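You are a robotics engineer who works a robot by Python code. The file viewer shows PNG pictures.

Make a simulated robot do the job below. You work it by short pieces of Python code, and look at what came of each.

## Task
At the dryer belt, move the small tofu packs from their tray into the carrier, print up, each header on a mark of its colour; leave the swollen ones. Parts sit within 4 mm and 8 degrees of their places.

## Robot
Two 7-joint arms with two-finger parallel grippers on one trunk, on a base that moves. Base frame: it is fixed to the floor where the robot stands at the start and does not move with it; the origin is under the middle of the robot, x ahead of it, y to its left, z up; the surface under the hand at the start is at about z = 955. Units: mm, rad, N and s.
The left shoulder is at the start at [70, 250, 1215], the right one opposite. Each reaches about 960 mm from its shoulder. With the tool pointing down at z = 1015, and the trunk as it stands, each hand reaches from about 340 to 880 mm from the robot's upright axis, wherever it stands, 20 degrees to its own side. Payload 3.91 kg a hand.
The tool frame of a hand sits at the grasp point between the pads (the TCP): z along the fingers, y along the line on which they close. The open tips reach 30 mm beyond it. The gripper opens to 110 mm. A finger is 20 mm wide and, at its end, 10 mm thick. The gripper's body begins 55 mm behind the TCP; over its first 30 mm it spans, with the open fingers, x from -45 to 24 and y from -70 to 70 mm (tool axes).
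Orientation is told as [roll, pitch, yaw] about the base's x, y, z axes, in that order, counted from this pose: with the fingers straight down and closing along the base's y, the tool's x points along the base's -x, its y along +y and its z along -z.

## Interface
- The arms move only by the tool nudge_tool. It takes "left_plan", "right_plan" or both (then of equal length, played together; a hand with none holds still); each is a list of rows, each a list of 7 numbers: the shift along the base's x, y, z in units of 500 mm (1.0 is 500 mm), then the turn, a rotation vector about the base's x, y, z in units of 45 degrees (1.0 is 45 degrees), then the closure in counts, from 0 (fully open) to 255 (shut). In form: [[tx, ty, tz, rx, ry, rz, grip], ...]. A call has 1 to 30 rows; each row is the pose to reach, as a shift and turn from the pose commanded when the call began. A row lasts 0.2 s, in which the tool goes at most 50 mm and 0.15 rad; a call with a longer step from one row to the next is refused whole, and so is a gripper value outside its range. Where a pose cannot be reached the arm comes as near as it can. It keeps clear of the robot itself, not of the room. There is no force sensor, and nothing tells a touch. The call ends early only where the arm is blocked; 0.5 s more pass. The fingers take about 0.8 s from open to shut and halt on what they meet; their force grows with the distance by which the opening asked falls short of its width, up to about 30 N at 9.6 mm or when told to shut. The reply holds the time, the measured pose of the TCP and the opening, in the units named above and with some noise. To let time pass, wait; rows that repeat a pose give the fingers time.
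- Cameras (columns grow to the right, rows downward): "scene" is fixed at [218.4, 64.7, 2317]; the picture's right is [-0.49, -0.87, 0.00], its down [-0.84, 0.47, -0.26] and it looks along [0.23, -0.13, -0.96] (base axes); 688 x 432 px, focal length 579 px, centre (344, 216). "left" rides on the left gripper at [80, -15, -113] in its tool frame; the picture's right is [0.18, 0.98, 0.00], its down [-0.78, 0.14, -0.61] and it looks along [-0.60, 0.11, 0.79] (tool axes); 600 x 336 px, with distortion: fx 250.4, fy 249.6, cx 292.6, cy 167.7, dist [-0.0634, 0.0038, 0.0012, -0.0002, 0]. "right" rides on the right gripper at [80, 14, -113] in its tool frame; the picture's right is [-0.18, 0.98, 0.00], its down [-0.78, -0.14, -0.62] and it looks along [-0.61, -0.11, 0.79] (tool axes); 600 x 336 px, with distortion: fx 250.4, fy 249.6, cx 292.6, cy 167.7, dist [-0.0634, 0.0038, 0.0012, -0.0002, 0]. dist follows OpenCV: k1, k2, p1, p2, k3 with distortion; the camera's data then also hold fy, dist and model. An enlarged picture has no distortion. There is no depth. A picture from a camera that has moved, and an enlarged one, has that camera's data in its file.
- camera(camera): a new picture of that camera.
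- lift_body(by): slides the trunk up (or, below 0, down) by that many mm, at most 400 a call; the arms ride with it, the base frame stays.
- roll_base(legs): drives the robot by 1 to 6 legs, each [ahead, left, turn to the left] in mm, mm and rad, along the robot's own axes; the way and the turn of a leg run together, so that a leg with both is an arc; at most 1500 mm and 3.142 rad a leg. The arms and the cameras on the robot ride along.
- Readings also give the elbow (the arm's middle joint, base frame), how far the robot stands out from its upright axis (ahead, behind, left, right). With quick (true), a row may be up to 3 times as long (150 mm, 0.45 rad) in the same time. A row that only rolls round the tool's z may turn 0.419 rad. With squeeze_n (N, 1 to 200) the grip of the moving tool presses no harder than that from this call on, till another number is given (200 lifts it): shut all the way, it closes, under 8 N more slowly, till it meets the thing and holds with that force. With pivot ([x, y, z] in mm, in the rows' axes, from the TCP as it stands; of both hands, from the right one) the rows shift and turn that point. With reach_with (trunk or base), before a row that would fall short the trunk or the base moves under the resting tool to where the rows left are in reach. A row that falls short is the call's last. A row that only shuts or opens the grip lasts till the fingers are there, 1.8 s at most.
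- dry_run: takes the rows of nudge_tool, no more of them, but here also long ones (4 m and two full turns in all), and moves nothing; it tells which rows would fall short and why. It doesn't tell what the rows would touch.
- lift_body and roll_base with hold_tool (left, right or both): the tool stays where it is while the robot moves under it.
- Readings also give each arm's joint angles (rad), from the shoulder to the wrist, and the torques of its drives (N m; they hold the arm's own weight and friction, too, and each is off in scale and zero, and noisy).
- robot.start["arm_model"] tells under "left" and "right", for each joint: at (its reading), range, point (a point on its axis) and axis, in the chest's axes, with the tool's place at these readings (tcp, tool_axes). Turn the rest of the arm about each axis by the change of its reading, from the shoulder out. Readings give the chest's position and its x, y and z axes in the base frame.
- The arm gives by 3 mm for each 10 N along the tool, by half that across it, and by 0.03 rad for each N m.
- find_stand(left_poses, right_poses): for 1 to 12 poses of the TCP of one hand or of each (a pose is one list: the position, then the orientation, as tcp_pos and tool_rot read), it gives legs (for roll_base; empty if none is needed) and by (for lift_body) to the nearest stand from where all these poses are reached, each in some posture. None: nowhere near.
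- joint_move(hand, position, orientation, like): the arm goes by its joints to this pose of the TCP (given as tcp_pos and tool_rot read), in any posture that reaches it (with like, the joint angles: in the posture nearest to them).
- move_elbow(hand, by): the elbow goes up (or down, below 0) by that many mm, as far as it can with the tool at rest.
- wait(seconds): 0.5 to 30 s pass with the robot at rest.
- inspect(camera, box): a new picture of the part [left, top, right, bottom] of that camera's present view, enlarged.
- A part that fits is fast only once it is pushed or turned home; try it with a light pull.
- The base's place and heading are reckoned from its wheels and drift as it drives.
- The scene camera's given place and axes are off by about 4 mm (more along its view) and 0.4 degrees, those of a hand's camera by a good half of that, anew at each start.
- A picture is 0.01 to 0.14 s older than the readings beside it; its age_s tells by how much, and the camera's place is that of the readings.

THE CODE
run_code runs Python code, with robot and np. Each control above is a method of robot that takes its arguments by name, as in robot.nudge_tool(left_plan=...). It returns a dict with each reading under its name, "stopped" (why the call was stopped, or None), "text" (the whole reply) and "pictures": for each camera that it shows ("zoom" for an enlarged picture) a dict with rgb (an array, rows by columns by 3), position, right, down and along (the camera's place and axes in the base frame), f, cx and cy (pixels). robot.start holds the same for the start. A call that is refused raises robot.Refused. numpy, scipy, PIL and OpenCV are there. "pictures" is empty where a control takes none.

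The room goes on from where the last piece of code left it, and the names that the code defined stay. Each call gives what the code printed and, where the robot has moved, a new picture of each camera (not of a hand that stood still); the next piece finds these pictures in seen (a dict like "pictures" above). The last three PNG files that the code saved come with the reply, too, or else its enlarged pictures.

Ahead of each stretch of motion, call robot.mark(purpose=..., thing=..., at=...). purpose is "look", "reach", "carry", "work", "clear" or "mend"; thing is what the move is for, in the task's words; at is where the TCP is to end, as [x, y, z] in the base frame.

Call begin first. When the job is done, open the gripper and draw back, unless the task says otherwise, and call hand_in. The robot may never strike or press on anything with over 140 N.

Request:
begin()

```text
The code runs in /workdir/runs/start0.
time_s: 0.0
left_tcp_pos: [587.2, 108.3, 1274.4]
left_tool_rot: [0.002, 0.001, 0.003]
left_gripper_width: 109.9
left_joint angles: [1.834, 0.456, -1.281, 1.513, -1.342, 1.981, -2.002]
left_joint torques: [23.85, -4.19, 2.87, 1.99, 0.14, 0.14, -0.19]
left_elbow: [422.8, 407.9, 1314.8]
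right_tcp_pos: [447.2, -226.0, 1266.0]
right_tool_rot: [0.0, 0.002, 0.0]
right_gripper_width: 109.9
right_joint angles: [1.827, 0.852, -1.171, 2.016, -1.129, 2.011, -1.843]
right_joint torques: [18.1, -2.59, 7.48, -4.55, 0.1, 0.15, 0.13]
right_elbow: [335.3, -539.5, 1294.5]
trunk travel left (down, up): [-650.0, 290.0]
robot x, y, heading: [-1.4, -0.8, -0.004]
stands out: [640.0, 290.0, 489.0, 619.0]
chest position: [4.4, -0.7, 1215.0]
chest axes: [[1.0, 0.0, -0.004], [0.0, 1.0, 0.0006], [0.004, -0.0006, 1.0]]
at 0 s; pictures: scene, right, left
```

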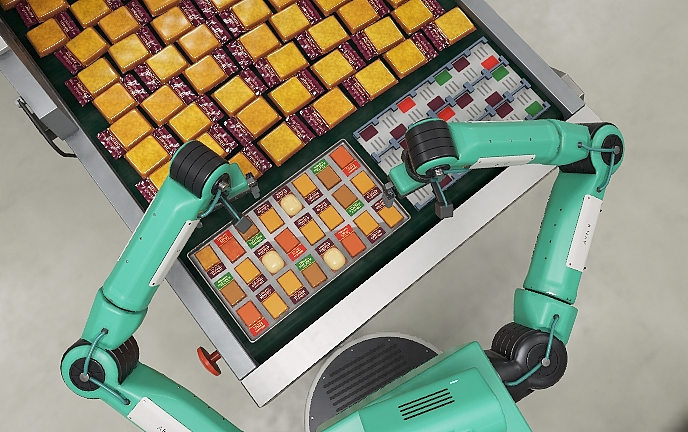

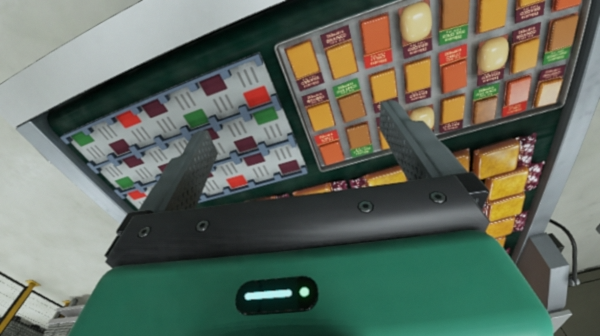

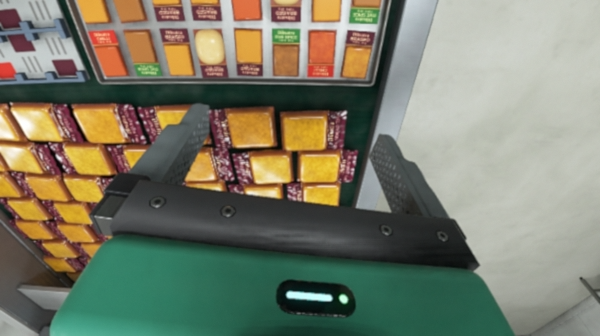

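```python
print(robot.start.keys())
for k,v in robot.start.items():
    if k!='pictures': print(k, v)
for k,p in robot.start['pictures'].items():
    print(k,{a:b for a,b in p.items() if a!='rgb'})
r=robot.inspect(camera='scene', box=[180,130,420,350])
z1=r['pictures']['zoom']; print({a:b for a,b in z1.items() if a!='rgb'}, z1['rgb'].shape)
r=robot.inspect(camera='scene', box=[340,20,580,230])
z2=r['pictures']['zoom']
```

```text
dict_keys(['stopped', 'text', 'time_s', 'left_tcp_pos', 'left_tool_rot', 'left_gripper_width', 'left_joint angles', 'left_joint torques', 'left_elbow', 'right_tcp_pos', 'right_tool_rot', 'right_gripper_width', 'right_joint angles', 'right_joint torques', 'right_elbow', 'trunk travel left (down, up)', 'robot x, y, heading', 'stands out', 'chest position', 'chest axes', 'pictures', 'arm_model'])
stopped None
text time_s: 0.0
left_tcp_pos: [587.2, 108.3, 1274.4]
left_tool_rot: [0.002, 0.001, 0.003]
left_gripper_width: 109.9
left_joint angles: [1.834, 0.456, -1.281, 1.513, -1.342, 1.981, -2.002]
left_joint torques: [23.85, -4.19, 2.87, 1.99, 0.14, 0.14, -0.19]
left_elbow: [422.8, 407.9, 1314.8]
right_tcp_pos: [447.2, -226.0, 1266.0]
right_tool_rot: [0.0, 0.002, 0.0]
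right_gripper_width: 109.9
right_joint angles: [1.827, 0.852, -1.171, 2.016, -1.129, 2.011, -1.843]
right_joint torques: [18.1, -2.59, 7.48, -4.55, 0.1, 0.15, 0.13]
right_elbow: [335.3, -539.5, 1294.5]
trunk travel left (down, up): [-650.0, 290.0]
robot x, y, heading: [-1.4, -0.8, -0.004]
stands out: [640.0, 290.0, 489.0, 619.0]
chest position: [4.4, -0.7, 1215.0]
chest axes: [[1.0, 0.0, -0.004], [0.0, 1.0, 0.0006], [0.004, -0.0006, 1.0]]
time_s 0.0
left_tcp_pos [587.2, 108.3, 1274.4]
left_tool_rot [0.002, 0.001, 0.003]
left_gripper_width 109.9
left_joint angles [1.834, 0.456, -1.281, 1.513, -1.342, 1.981, -2.002]
left_joint torques [23.85, -4.19, 2.87, 1.99, 0.14, 0.14, -0.19]
left_elbow [422.8, 407.9, 1314.8]
right_tcp_pos [447.2, -226.0, 1266.0]
right_tool_rot [0.0, 0.002, 0.0]
right_gripper_width 109.9
right_joint angles [1.827, 0.852, -1.171, 2.016, -1.129, 2.011, -1.843]
right_joint torques [18.1, -2.59, 7.48, -4.55, 0.1, 0.15, 0.13]
right_elbow [335.3, -539.5, 1294.5]
trunk travel left (down, up) [-650.0, 290.0]
robot x, y, heading [-1.4, -0.8, -0.004]
stands out [640.0, 290.0, 489.0, 619.0]
chest position [4.4, -0.7, 1215.0]
chest axes [[1.0, 0.0, -0.004], [0.0, 1.0, 0.0006], [0.004, -0.0006, 1.0]]
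arm_model {'left': {'at': [1.83434, 0.45623, -1.28037, 1.51337, -1.34146, 1.98025, -2.00102], 'range': [[-1.15192, 2.96706], [-0.40143, 2.56563], [-2.56563, 2.56563], [0.03491, 2.51327], [-2.86234, 2.86234], [-2.00713, 2.00713], [-3.00197, 3.00197]], 'point': [[65.1, 175.1, 0.5], [65.1, 250.7, 0.5], [169.0, 303.6, 28.9], [418.1, 409.7, 103.1], [480.1, 320.9, 154.8], [575.8, 111.2, 255.8], [576.2, 111.2, 200.8]], 'axis': [[0.0, -1.0, 0.0006], [-0.2644, 0.0005, 0.9644], [-0.8658, -0.4406, -0.2371], [0.3749, -0.2576, -0.8905], [-0.3805, 0.8332, -0.4012], [0.9085, 0.4179, 0.0063], [-0.0071, 0.0005, 1.0]], 'slides': [False, False, False, False, False, False, False], 'tcp': [577.1, 111.1, 65.8], 'tool_axes': [[-1.0, -0.0009, -0.0071], [-0.0009, 1.0, -0.0005], [0.0071, -0.0005, -1.0]]}, 'right': {'at': [1.82753, 0.85242, -1.17199, 2.01655, -1.1301, 2.00992, -1.84272], 'range': [[-1.15192, 2.96706], [-0.40143, 2.56563], [-2.56563, 2.56563], [0.03491, 2.51327], [-2.86234, 2.86234], [-2.00713, 2.00713], [-3.00197, 3.00197]], 'point': [[65.1, -173.7, 0.7], [65.1, -249.3, 0.7], [141.5, -339.7, 21.1], [330.9, -538.3, 79.9], [375.8, -443.4, 138.2], [436.2, -224.0, 245.4], [436.6, -224.0, 190.4]], 'axis': [[0.0, -1.0, 0.0006], [0.2578, -0.0005, -0.9662], [0.636, -0.7527, 0.1701], [-0.52, -0.2552, 0.8151], [0.2403, 0.8721, 0.4263], [-0.9632, 0.2688, -0.007], [0.0071, -0.0006, -1.0]], 'slides': [False, False, False, False, False, False, False], 'tcp': [437.6, -224.1, 55.4], 'tool_axes': [[-1.0, 0.0002, -0.0071], [0.0002, 1.0, -0.0006], [0.0071, -0.0006, -1.0]]}}
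scene {'position': array([ 218.4,   64.7, 2317. ]), 'right': array([-0.4873, -0.8732,  0.    ]), 'down': array([-0.8427,  0.4703, -0.2621]), 'along': array([ 0.2289, -0.1277, -0.965 ]), 'f': 579.3, 'cx': 344.0, 'cy': 216.0, 'age_s': 0.104}
right {'position': array([ 368.1, -210.3, 1379.4]), 'right': array([1.788e-01, 9.839e-01, 7.000e-04]), 'down': array([ 0.7753, -0.1414,  0.6155]), 'along': array([ 0.6057, -0.1095, -0.7881]), 'f': 250.4, 'cx': 292.6, 'cy': 167.7, 'fy': 249.6, 'dist': array([-0.0634,  0.0038,  0.0012, -0.0002,  0.    ]), 'model': 'radial', 'age_s': 0.017}
left {'position': array([ 507.1,   94.8, 1390.3]), 'right': array([-1.777e-01,  9.841e-01,  3.000e-04]), 'down': array([0.7755, 0.1398, 0.6157]), 'along': array([ 0.6059,  0.1097, -0.788 ]), 'f': 250.4, 'cx': 292.6, 'cy': 167.7, 'fy': 249.6, 'dist': array([-0.0634,  0.0038,  0.0012, -0.0002,  0.    ]), 'model': 'radial', 'age_s': 0.028}
{'position': array([ 218.4,   64.7, 2317. ]), 'right': array([-0.4873, -0.8732,  0.    ]), 'down': array([-0.8427,  0.4703, -0.2621]), 'along': array([ 0.2289, -0.1277, -0.965 ]), 'f': 1137.5, 'cx': 430.4, 'cy': 168.9, 'age_s': 0.104} (432, 688, 3)
at 0 s; pictures: 002_zoom.png, 003_zoom.png
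```

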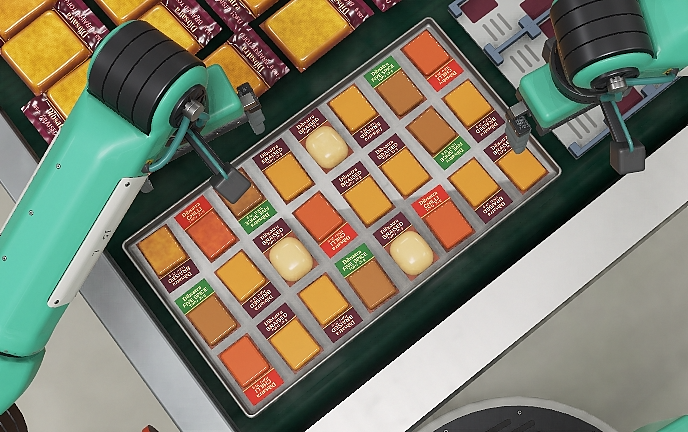

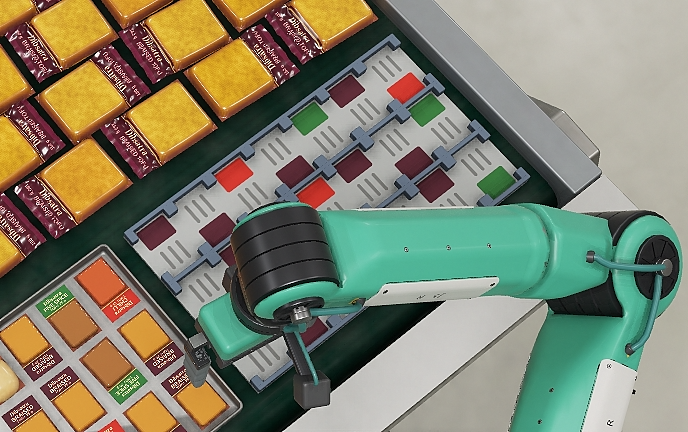

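```python
r=robot.inspect(camera='right', box=[40,40,320,215]); zr1=r['pictures']['zoom']
r=robot.inspect(camera='right', box=[270,0,590,180]); zr2=r['pictures']['zoom']
r=robot.inspect(camera='scene', box=[400,30,550,130]); z3=r['pictures']['zoom']
for z in (zr1,zr2,z3): print({a:b for a,b in z.items() if a!='rgb'}, z['rgb'].shape)
```

```text
{'position': array([ 368.1, -210.3, 1379.4]), 'right': array([1.788e-01, 9.839e-01, 7.000e-04]), 'down': array([ 0.7753, -0.1414,  0.6155]), 'along': array([ 0.6057, -0.1095, -0.7881]), 'f': 433.2, 'cx': 515.6, 'cy': 244.1, 'age_s': 0.017} (332, 600, 3)
{'position': array([ 368.1, -210.3, 1379.4]), 'right': array([1.788e-01, 9.839e-01, 7.000e-04]), 'down': array([ 0.7753, -0.1414,  0.6155]), 'along': array([ 0.6057, -0.1095, -0.7881]), 'f': 397.5, 'cx': 44.6, 'cy': 311.0, 'age_s': 0.017} (332, 600, 3)
{'position': array([ 218.4,   64.7, 2317. ]), 'right': array([-0.4873, -0.8732,  0.    ]), 'down': array([-0.8427,  0.4703, -0.2621]), 'along': array([ 0.2289, -0.1277, -0.965 ]), 'f': 2502.5, 'cx': -221.9, 'cy': 803.5, 'age_s': 0.104} (432, 688, 3)
at 0 s; pictures: 004_zoom.png, 005_zoom.png, 006_zoom.png
```

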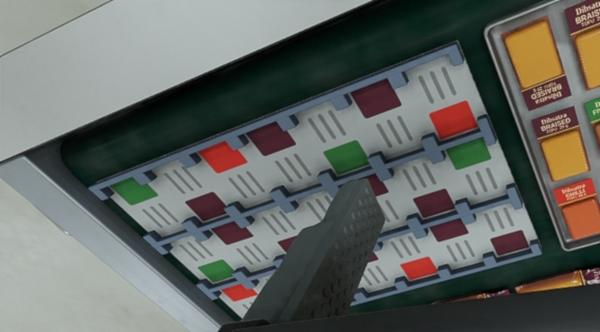

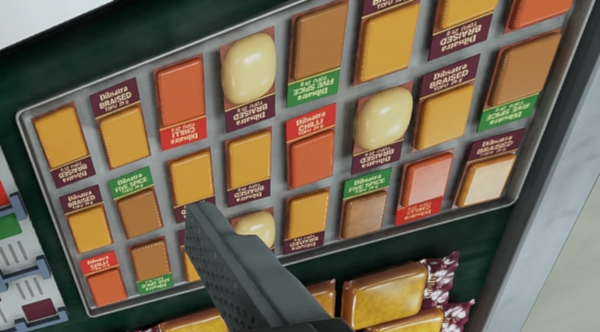

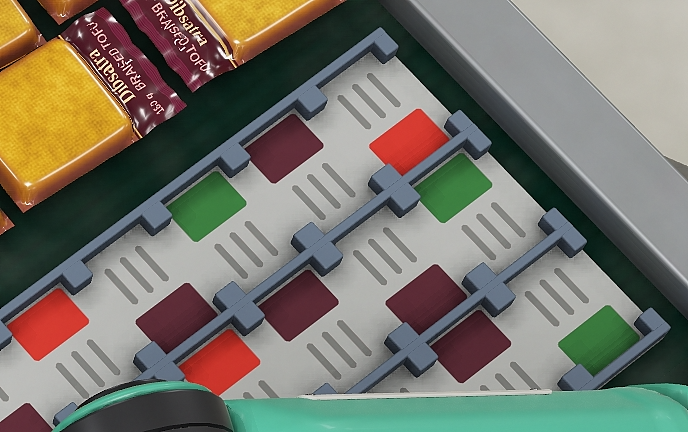

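```python
import cv2
from PIL import Image
def proj(c,P):
    P=np.asarray(P,float); d=P-c['position']
    x=d@c['right']; y=d@c['down']; z=d@c['along']
    x=x/z; y=y/z
    fy=c.get('fy',c['f'])
    if c.get('dist') is not None:
        k1,k2,p1,p2,k3=c['dist']; r2=x*x+y*y
        rad=1+k1*r2+k2*r2**2+k3*r2**3
        xd=x*rad+2*p1*x*y+p2*(r2+2*x*x); yd=y*rad+p1*(r2+2*y*y)+2*p2*x*y
        x,y=xd,yd
    return np.stack([c['f']*x+c['cx'], fy*y+c['cy']],-1), z
def ray(c,u,v):
    fy=c.get('fy',c['f'])
    if c.get('dist') is not None:
        K=np.array([[c['f'],0,c['cx']],[0,fy,c['cy']],[0,0,1]])
        x,y=cv2.undistortPoints(np.array([[[u,v]]],float),K,np.array(c['dist']))[0,0]
    else: x=(u-c['cx'])/c['f']; y=(v-c['cy'])/fy
    d=x*c['right']+y*c['down']+c['along']; return d/np.linalg.norm(d)
def bp(c,u,v,z):
    d=ray(c,u,v); return c['position']+d*(z-c['position'][2])/d[2]
def ortho(cs,xr,yr,z,s=2.0):
    # picture: up = +x, left = +y
    if isinstance(cs,dict): cs=[cs]
    xs=xr[1]-(np.arange(int((xr[1]-xr[0])*s))+.5)/s; ys=yr[1]-(np.arange(int((yr[1]-yr[0])*s))+.5)/s
    X,Y=np.meshgrid(xs,ys,indexing='ij'); P=np.stack([X,Y,np.full_like(X,z)],-1)
    out=np.zeros(X.shape+(3,),np.uint8); best=np.zeros(X.shape)
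    for c in cs:
        uv,zz=proj(c,P); h,w=c['rgb'].shape[:2]
        m=np.minimum(np.minimum(uv[...,0],w-1-uv[...,0]),np.minimum(uv[...,1],h-1-uv[...,1])); m[zz<=0]=-1
        im=cv2.remap(np.ascontiguousarray(c['rgb']),(uv[...,0]-PXO).astype(np.float32),(uv[...,1]-PXO).astype(np.float32),cv2.INTER_CUBIC)
        sel=m>best; out[sel]=im[sel]; best[sel]=m[sel]
    return out
PXO=0.5
def grid(im,xr,yr,s,step=50):
    im=im.copy()
    for x in range(int(np.ceil(xr[0]/step)*step),int(xr[1]),step):
        v=int((xr[1]-x)*s); cv2.line(im,(0,v),(12,v),(0,255,255),1); cv2.putText(im,str(x),(14,v+4),0,0.4,(0,255,255),1)
    for y in range(int(np.ceil(yr[0]/step)*step),int(yr[1]),step):
        u=int((yr[1]-y)*s); cv2.line(im,(u,0),(u,12),(0,255,255),1); cv2.putText(im,str(y),(u-12,24),0,0.4,(0,255,255),1)
    return im
def save(im,n): Image.fromarray(im).save(n)
def tiles(cam,box,w,h):
    out=[]
    nx=int(np.ceil((box[2]-box[0]-w)/(w*0.9)))+1; ny=int(np.ceil((box[3]-box[1]-h)/(h*0.9)))+1
    for l in np.linspace(box[0],box[2]-w,nx):
        for t in np.linspace(box[1],box[3]-h,ny):
            out.append(robot.inspect(camera=cam,box=[int(l),int(t),int(l)+w,int(t)+h])['pictures']['zoom'])
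    return out
S0=tiles('scene',[180,25,560,350],115,72)
print(len(S0))
xr=(330,680); yr=(-140,340)
save(grid(ortho(S0,xr,yr,965,2.5),xr,yr,2.5),'tray.png')
yr=(-560,-100)
save(grid(ortho(S0,xr,yr,960,2.5),xr,yr,2.5),'car.png')
```

```text
20
at 0 s; pictures: tray.png, car.png
```

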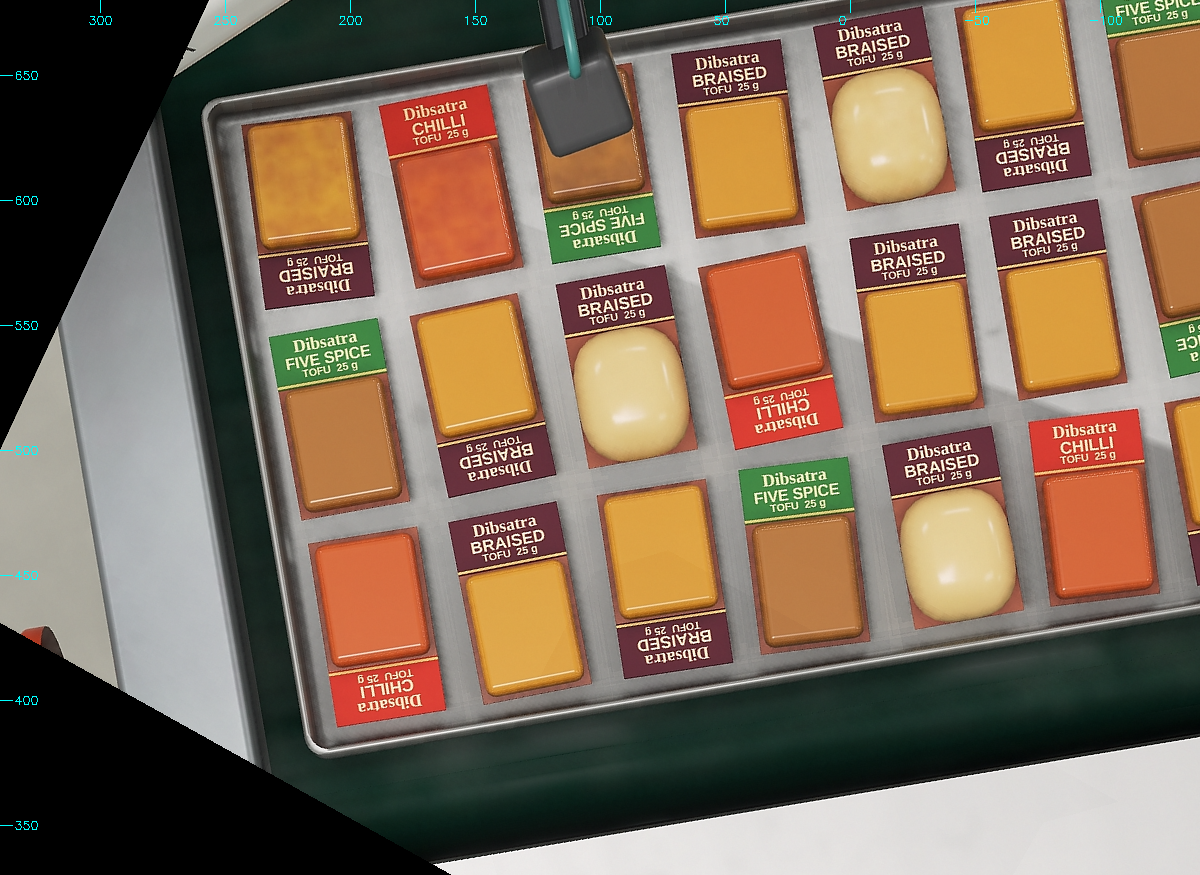

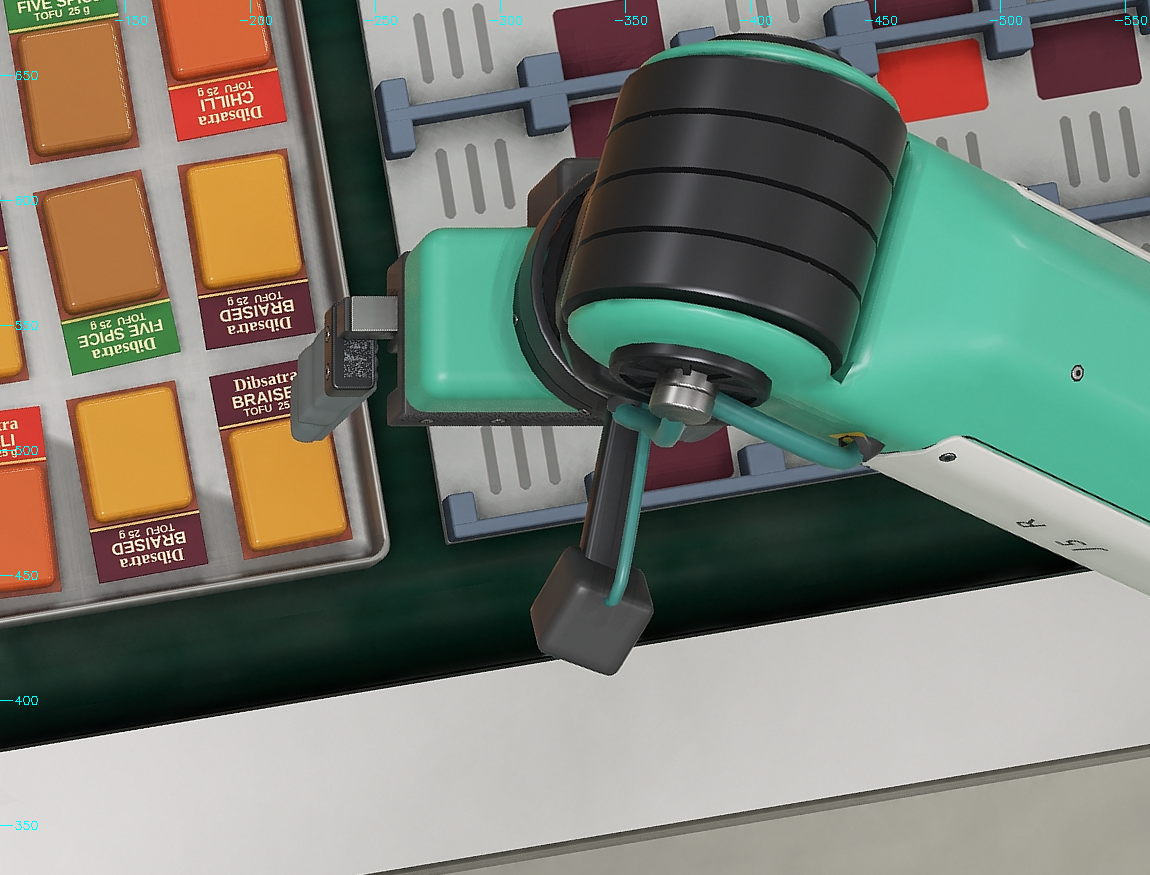

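```python
TH=np.radians(9.5)
def Rz(t): return np.array([[np.cos(t),-np.sin(t),0],[np.sin(t),np.cos(t),0],[0,0,1]])
RB=Rz(TH)
def B2W(p): return np.asarray(p,float)@RB.T
def W2B(p): return np.asarray(p,float)@RB
def orthoB(cs,xr,yr,z,s=2.0):
    if isinstance(cs,dict): cs=[cs]
    xs=xr[1]-(np.arange(int((xr[1]-xr[0])*s))+.5)/s; ys=yr[1]-(np.arange(int((yr[1]-yr[0])*s))+.5)/s
    X,Y=np.meshgrid(xs,ys,indexing='ij'); P=B2W(np.stack([X,Y,np.full_like(X,z)],-1))
    out=np.zeros(X.shape+(3,),np.uint8); best=np.zeros(X.shape)
    for c in cs:
        uv,zz=proj(c,P); h,w=c['rgb'].shape[:2]
        m=np.minimum(np.minimum(uv[...,0],w-1-uv[...,0]),np.minimum(uv[...,1],h-1-uv[...,1])); m[zz<=0]=-1
        im=cv2.remap(np.ascontiguousarray(c['rgb']),(uv[...,0]-PXO).astype(np.float32),(uv[...,1]-PXO).astype(np.float32),cv2.INTER_CUBIC)
        sel=m>best; out[sel]=im[sel]; best[sel]=m[sel]
    return out
S0+=tiles('scene',[400,20,570,160],115,72)
R0=tiles('right',[30,0,600,225],100,56)
L0=tiles('left',[0,0,400,112],100,56)
xr=(380,720); yr=(-780,-300)
save(grid(orthoB(S0,xr,yr,960,2.5),xr,yr,2.5),'car.png')
save(grid(orthoB(R0,xr,yr,960,2.5),xr,yr,2.5),'carR.png')
yr=(-350,200)
save(grid(orthoB(S0,xr,yr,960,2.5),xr,yr,2.5),'tray.png')
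```

```text
at 0 s; pictures: car.png, carR.png, tray.png
```

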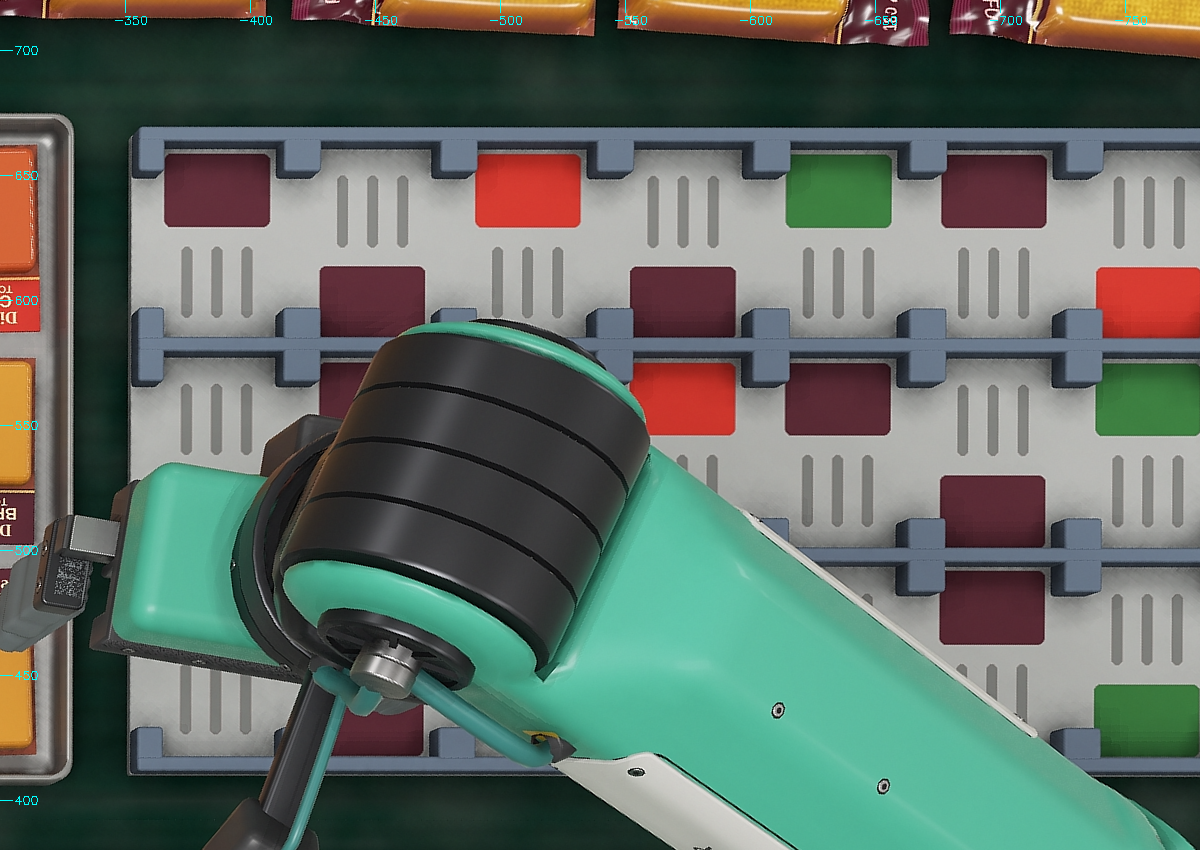

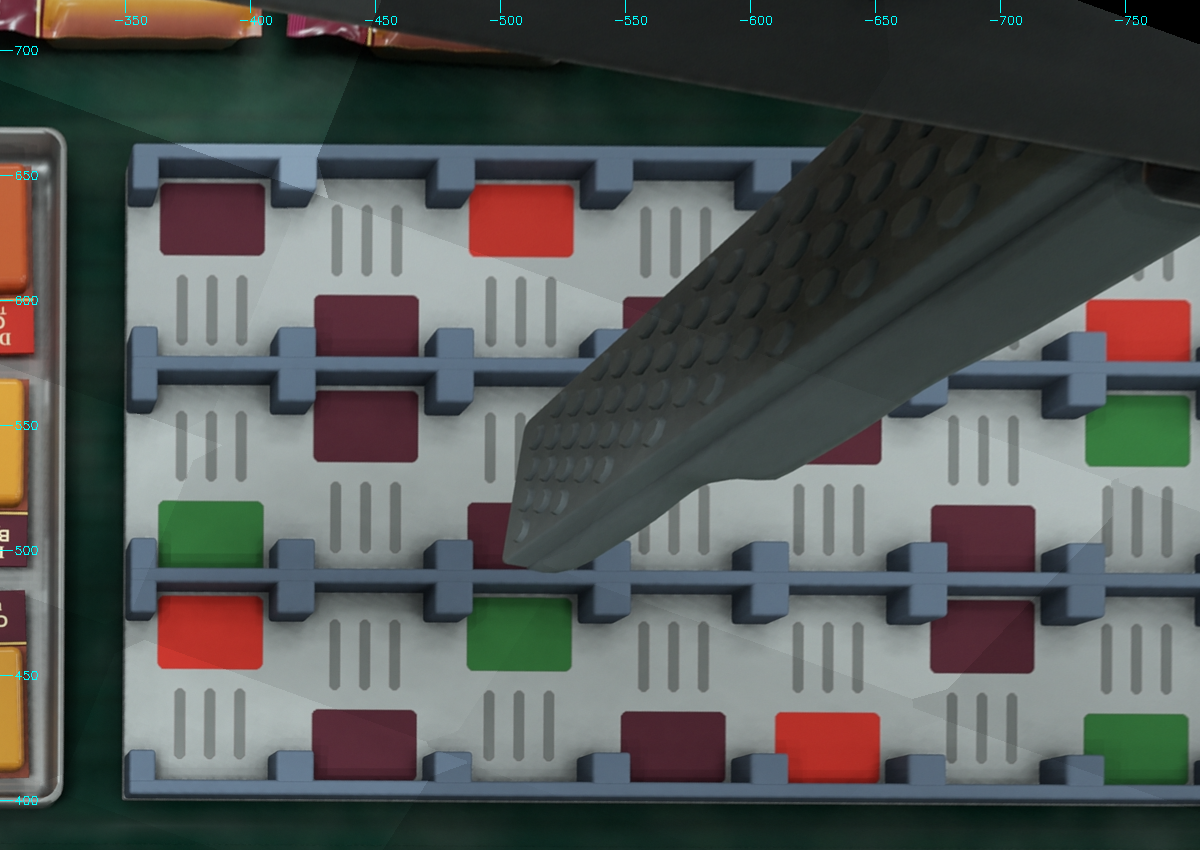

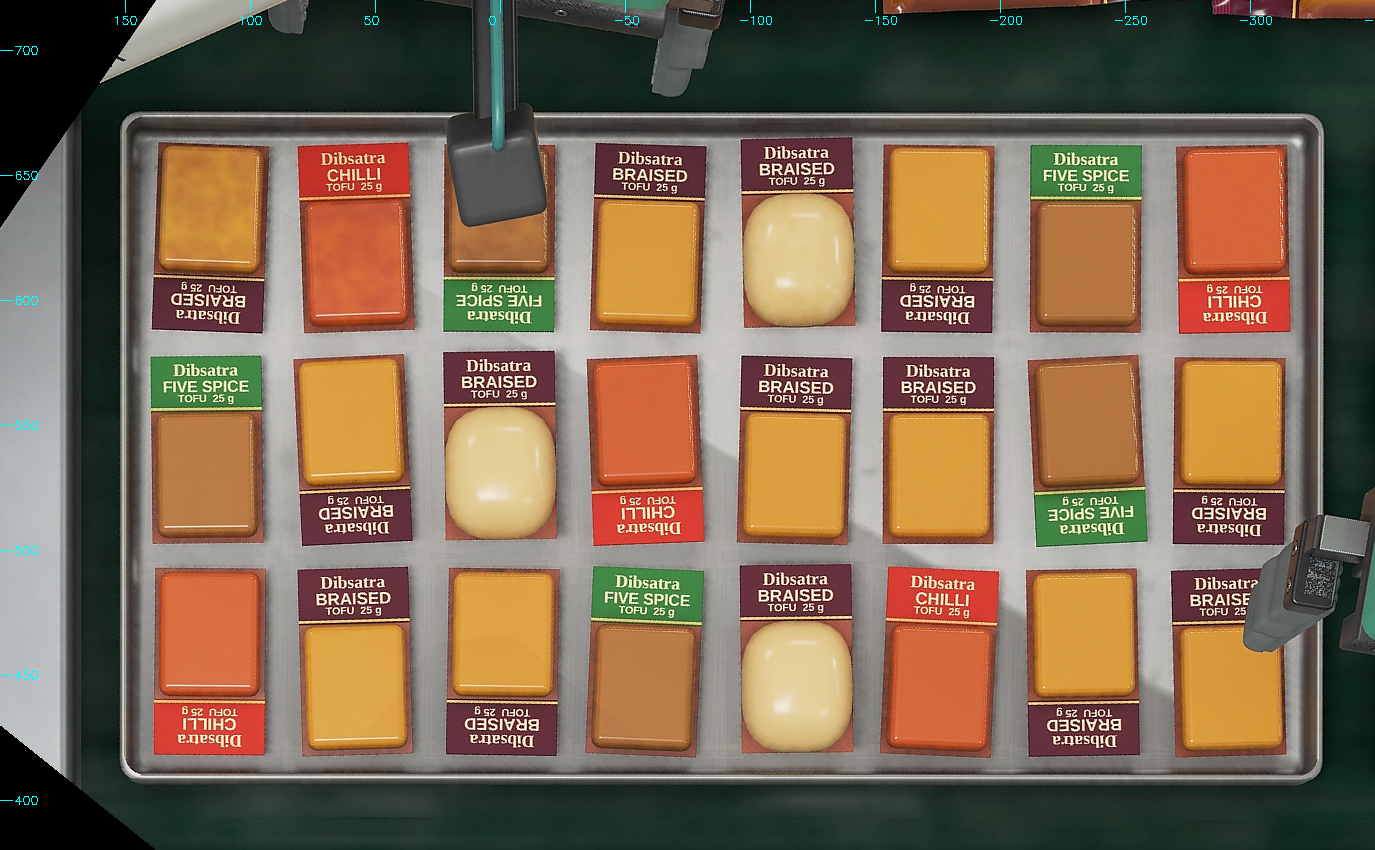

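```python
a=robot.inspect(camera='right', box=[270,30,370,86])['pictures']['zoom']
b=robot.inspect(camera='right', box=[290,115,390,171])['pictures']['zoom']
c=robot.inspect(camera='left', box=[290,30,390,86])['pictures']['zoom']
d=robot.inspect(camera='left', box=[70,30,170,86])['pictures']['zoom']
e=robot.inspect(camera='right', box=[490,65,590,121])['pictures']['zoom']
f=robot.inspect(camera='right', box=[220,75,320,131])['pictures']['zoom']
im=np.vstack([np.hstack([x['rgb'][:330] for x in p]) for p in ((a,b),(c,d),(e,f))]); save(im,'m.png')
xr=(380,720); yr=(-350,200)
save(grid(orthoB(R0,xr,yr,960,2.5),xr,yr,2.5),'trayR.png')
save(grid(orthoB(L0,xr,yr,960,2.5),xr,yr,2.5),'trayL.png')
```

```text
at 0 s; pictures: m.png, trayR.png, trayL.png
```

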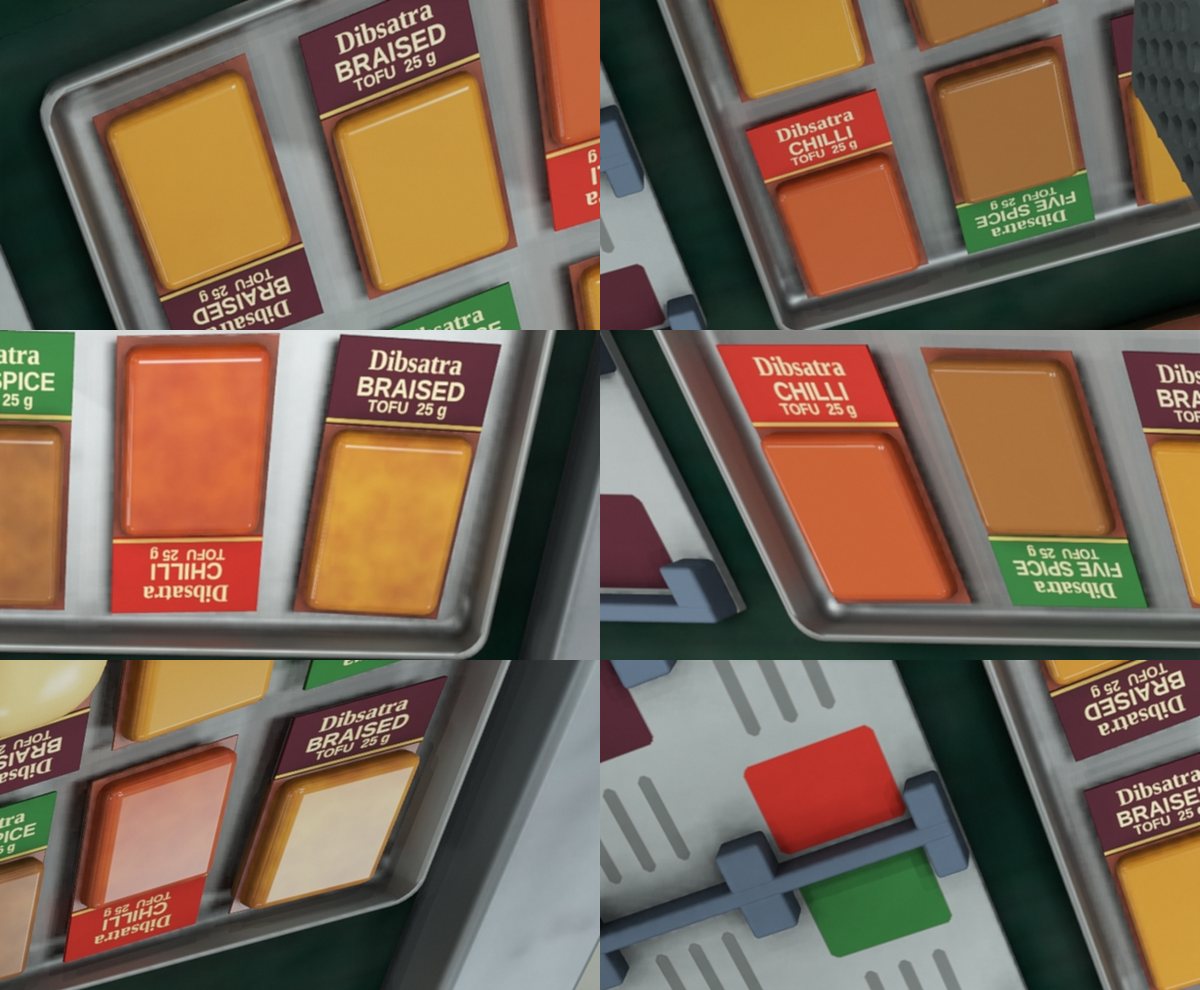

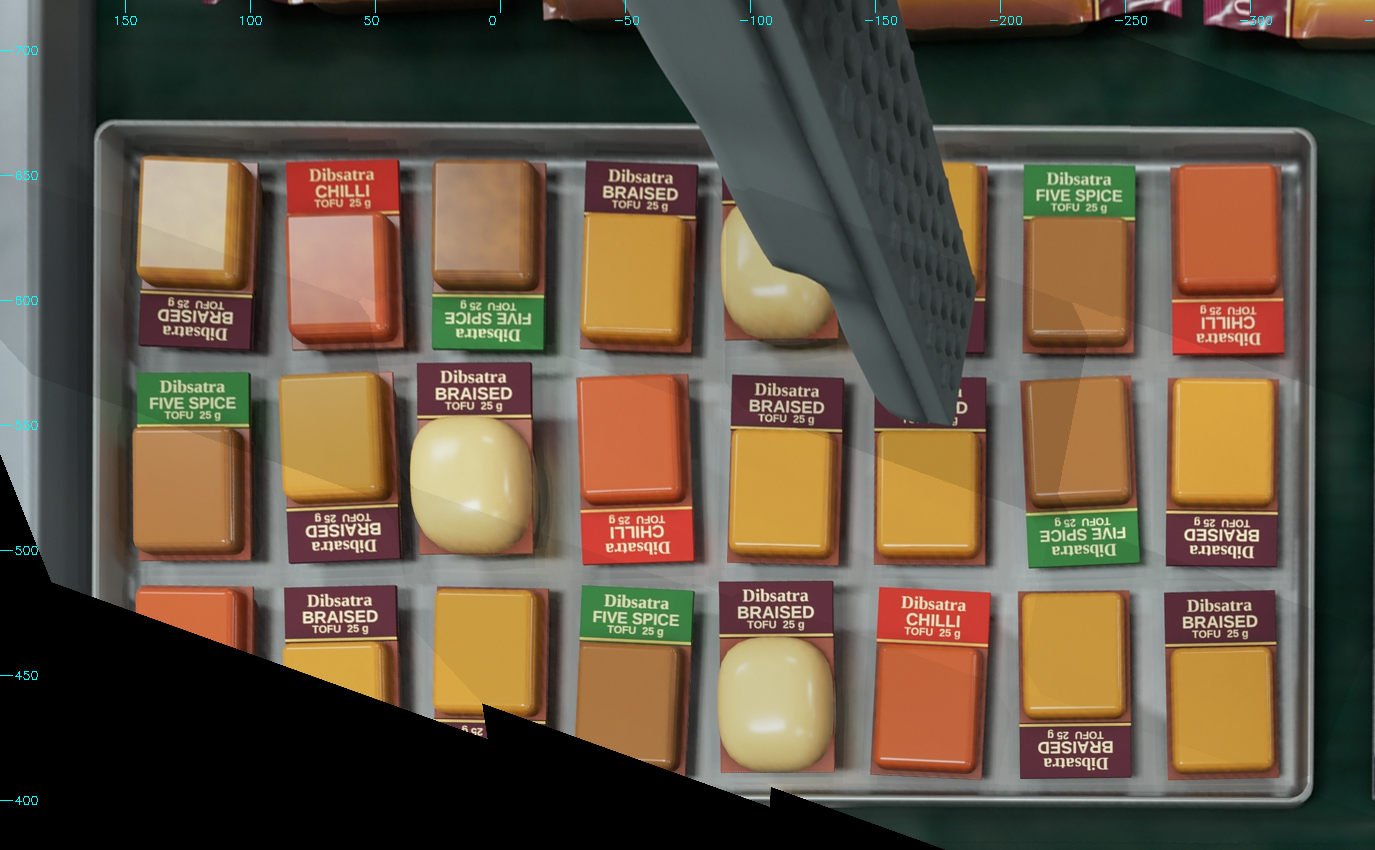

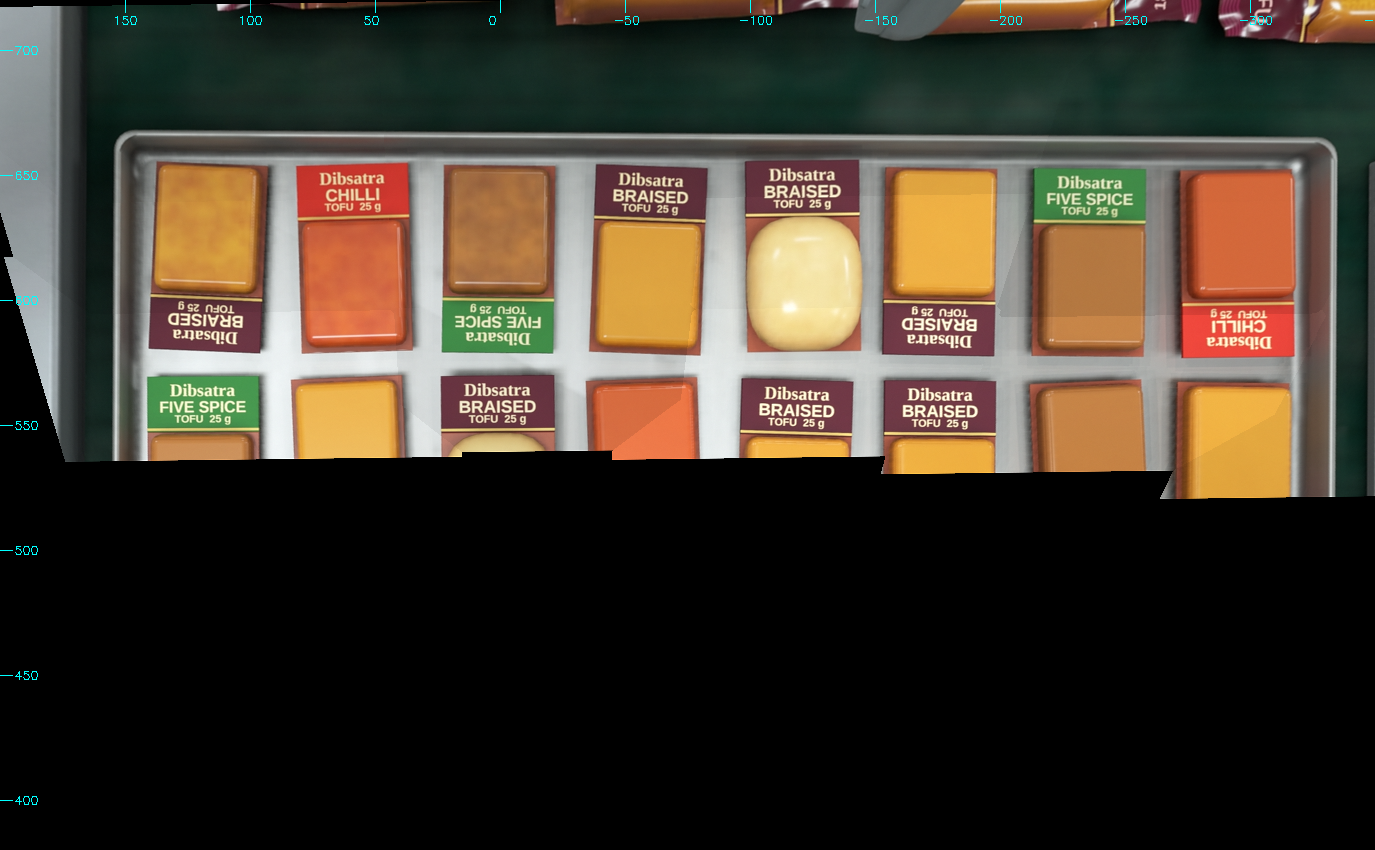

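```python
fa=robot.inspect(camera='right', box=[120,110,270,230])['pictures']['zoom']
fb=robot.inspect(camera='right', box=[350,85,500,205])['pictures']['zoom']
print([(x['rgb'].shape,x['f'],x['cx'],x['cy']) for x in (fa,fb)])
st=robot.start
from scipy.spatial.transform import Rotation as Rot
R_T0=np.diag([-1.,1,-1])
def toolR(rpy): return Rot.from_euler('xyz',rpy).as_matrix()@R_T0
Rt=toolR(st['right_tool_rot']); pt=np.array(st['right_tcp_pos'])
c=st['pictures']['right']
print((c['position']-pt)@Rt, c['right']@Rt, c['down']@Rt, c['along']@Rt)
out=[]
for z,s in ((fa,1),(fb,-1)):
    im=cv2.resize(z['rgb'],None,fx=1.5,fy=1.5,interpolation=cv2.INTER_CUBIC)
    im=np.clip(im.astype(float)*1.6,0,255).astype(np.uint8)
    for sy in (1,-1):
      for P in ([10,55,30],[-10,55,30],[10,65,30],[-10,65,30],[10,55,0],[-10,55,0]):
        P=np.array(P,float)*[1,sy,1]
        uv,_=proj(z,pt+Rt@P); cv2.circle(im,tuple((uv*1.5).astype(int)),2,(255,0,255),-1)
    out.append(im)
save(np.hstack(out),'f.png')
```

```text
[((332, 600, 3), 666.5, 568.0, 160.0), ((332, 600, 3), 654.3, -62.0, 229.9)]
[  79.32664165   15.7        -113.24157331] [-0.17879824  0.9839     -0.0010576 ] [-0.77406745 -0.1414     -0.61704937] [-0.60727499 -0.1095      0.78688702]
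at 0 s; pictures: f.png
```

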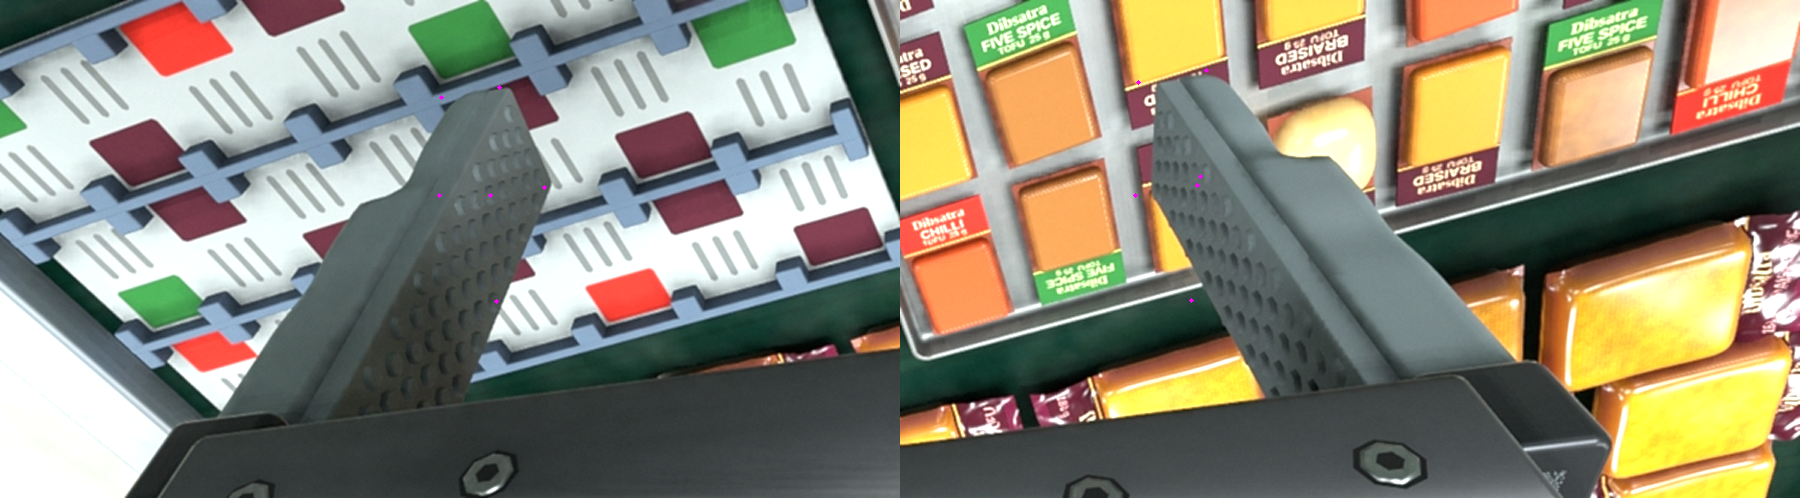

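```python
r=robot.camera(camera='right'); print(r['text']); print({a:b for a,b in r['pictures']['right'].items() if a!='rgb'})
r=robot.camera(camera='right'); print(r['text']); print({a:b for a,b in r['pictures']['right'].items() if a!='rgb'})
poses=[list(B2W([x,y,z]))+[0,0,TH] for x,y,z in [(619,-755,988),(619,-755,1040),(441,-755,988),(627,116,988),(627,116,1040),(441,116,988),(441,-300,988),(441,-300,1040)]]
poses=[[float(v) for v in p] for p in poses]
r=robot.find_stand(right_poses=poses); print(r['text'])
d=(np.array(poses[0][:3])-pt)/500
r=robot.dry_run(right_plan=[[*map(float,d),0,0,float(TH/(np.pi/4)),0]]); print(r['text'])
a=robot.inspect(camera='scene', box=[220,280,480,432])['pictures']['zoom']
```

```text
taken
{'position': array([ 368.1, -210.3, 1379.4]), 'right': array([1.788e-01, 9.839e-01, 7.000e-04]), 'down': array([ 0.7753, -0.1414,  0.6155]), 'along': array([ 0.6057, -0.1095, -0.7881]), 'f': 250.4, 'cx': 292.6, 'cy': 167.7, 'fy': 249.6, 'dist': array([-0.0634,  0.0038,  0.0012, -0.0002,  0.    ]), 'model': 'radial', 'age_s': 0.017}
taken
{'position': array([ 368.1, -210.3, 1379.4]), 'right': array([1.788e-01, 9.839e-01, 7.000e-04]), 'down': array([ 0.7753, -0.1414,  0.6155]), 'along': array([ 0.6057, -0.1095, -0.7881]), 'f': 250.4, 'cx': 292.6, 'cy': 167.7, 'fy': 249.6, 'dist': array([-0.0634,  0.0038,  0.0012, -0.0002,  0.    ]), 'model': 'radial', 'age_s': 0.017}
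legs: [[150.0, -75.0, 0.0]]
by: 0.0
right hand would fall short: row 1 (row 1: joint 7 at its end (1 is at the shoulder); short by 174.0 mm and 0.052 rad; another posture of the arm reaches the last pose; with reach_with the robot looks for a place from which the rows are in reach)
at 0 s; pictures: scene, 095_zoom.png
```

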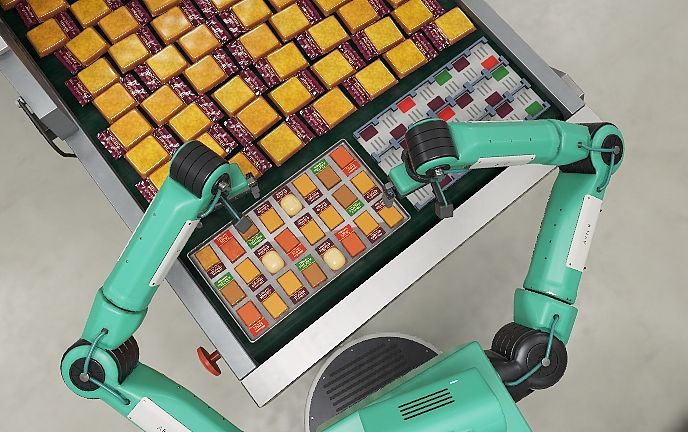

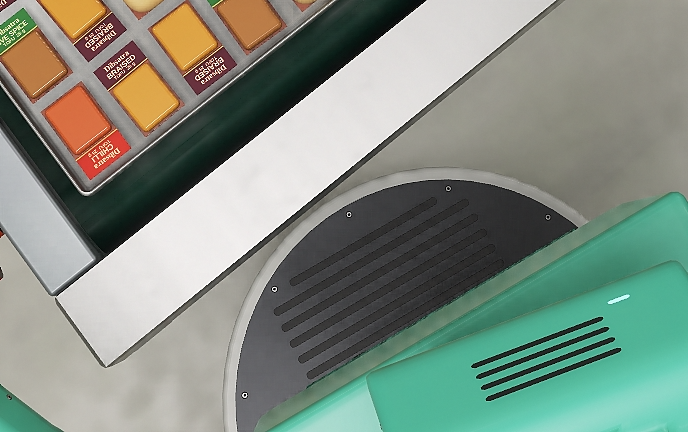

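```python
def sample(cs,P):
    if isinstance(cs,dict): cs=[cs]
    out=np.zeros(P.shape[:-1]+(3,),np.float32); best=np.zeros(P.shape[:-1])
    ctr=P.reshape(-1,3)[[0,-1,P.shape[1]-1,-P.shape[1]]]
    # prefer a single tile holding everything
    sc=[]
    for c in cs:
        uv,zz=proj(c,ctr); h,w=c['rgb'].shape[:2]
        sc.append(np.min([uv[:,0],w-1-uv[:,0],uv[:,1],h-1-uv[:,1]]) if (zz>0).all() else -1e9)
    k=int(np.argmax(sc)); use=[cs[k]] if sc[k]>1 else cs
    for c in use:
        uv,zz=proj(c,P); h,w=c['rgb'].shape[:2]
        m=np.minimum(np.minimum(uv[...,0],w-1-uv[...,0]),np.minimum(uv[...,1],h-1-uv[...,1])); m[zz<=0]=-1
        if m.max()<=0: continue
        im=cv2.remap(np.ascontiguousarray(c['rgb']),(uv[...,0]-PXO).astype(np.float32),(uv[...,1]-PXO).astype(np.float32),cv2.INTER_CUBIC)
        sel=m>best; out[sel]=im[sel]; best[sel]=m[sel]
    return out,best>0
SC=4.0
def patchP(x,y,a,z,hx,hy,s=SC):
    # local frame (belt coords x,y, angle a): up=+u, left=+v
    us=hx-(np.arange(int(round(2*hx*s)))+.5)/s; vs=hy-(np.arange(int(round(2*hy*s)))+.5)/s
    U,V=np.meshgrid(us,vs,indexing='ij')
    return B2W(np.stack([x+U*np.cos(a)-V*np.sin(a),y+U*np.sin(a)+V*np.cos(a),np.full_like(U,z)],-1)),U,V
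TR={0:['pN','rF','gN','pF','sF','pN','gF','rN'],1:['gF','pN','sF','rN','pF','pF','gN','pN'],2:['rN','pF','pN','gF','sF','rF','pN','pF']}
CA={0:['pF','pN','rF','pN','gF','pF','rN'],1:['gN','pF','pN','rF','pF','pN','gF'],2:['rF','pN','gF','pN','rN','pF','gN']}
sp={}
for i in range(3):
  for j in range(8):
    x=625-84.7*i; y=116.5-58.5*j
    P,U,V=patchP(x,y,0,960,42,28); im,ok=sample(S0,P)
    sat=(im.max(-1)-im.min(-1))
    m=(sat>32).astype(np.uint8); m=cv2.morphologyEx(m,cv2.MORPH_CLOSE,np.ones((9,9))); m=cv2.morphologyEx(m,cv2.MORPH_OPEN,np.ones((5,5)))
    cn=max(cv2.findContours(m,cv2.RETR_EXTERNAL,cv2.CHAIN_APPROX_NONE)[0],key=cv2.contourArea)[:,0]
    pts=np.stack([U[cn[:,1],cn[:,0]],V[cn[:,1],cn[:,0]]],-1)
    from scipy.optimize import least_squares
    def res(p):
        q=(pts-p[:2])@Rz(p[2])[:2,:2]; return np.maximum(abs(q[:,0])-p[3]/2,abs(q[:,1])-p[4]/2)
    o=least_squares(res,[0,0,0,74,44],loss='cauchy',f_scale=0.2).x
    sp[i,j]=np.array([x+o[0],y+o[1],o[2]+(np.pi if TR[i][j][1]=='N' else 0)])
    print(i,j,TR[i][j],np.round([x+o[0],y+o[1],np.degrees(o[2]),o[3]+.25,o[4]+.25],2))
```

```text
0 0 pN [625.   115.73  -2.14  74.42  44.17]
0 1 rF [624.99  57.53   1.92  75.31  44.55]
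0 2 gN [ 6.2479e+02  2.6000e-01 -2.4000e-01  7.4640e+01  4.4360e+01]
0 3 pF [624.53 -59.2   -1.78  74.65  44.29]
0 4 sF [ 626.79 -119.23    0.99   75.33   44.76]
0 5 pN [ 624.7  -175.16   -0.74   74.62   44.41]
0 6 gF [ 6.2446e+02 -2.3433e+02 -2.9000e-01  7.4980e+01  4.4550e+01]
0 7 rN [ 624.22 -293.24    1.     75.29   44.7 ]
1 0 gF [540.12 117.22   0.62  74.87  44.5 ]
1 1 pN [540.22  58.86   2.67  74.61  44.37]
1 2 sF [ 5.4166e+02 -4.0000e-02  7.9000e-01  7.5230e+01  4.4720e+01]
1 3 rN [539.77 -58.22   2.22  75.2   44.55]
1 4 pF [ 539.71 -117.79   -1.48   74.56   44.41]
1 5 pF [ 5.3967e+02 -1.7528e+02 -7.0000e-02  7.4750e+01  4.4470e+01]
1 6 gN [ 539.78 -234.99    2.83   74.77   44.5 ]
1 7 pN [ 5.3983e+02 -2.9167e+02 -4.5000e-01  7.4630e+01  4.4410e+01]
2 0 rN [455.28 116.02  -0.47  75.16  44.56]
2 1 pF [455.28  57.87   1.52  74.61  44.37]
2 2 pN [455.43  -1.12  -0.9   74.53  44.38]
2 3 gF [455.24 -57.84  -2.49  74.72  44.38]
2 4 sF [ 456.36 -118.64    0.6    75.18   44.79]
2 5 rF [ 455.28 -175.79   -2.61   75.12   44.62]
2 6 pN [ 455.16 -233.12    0.88   74.52   44.49]
2 7 pF [ 454.8  -291.54    1.18   74.5    44.43]
at 0 s; pictures: none, as the robot has not moved
```

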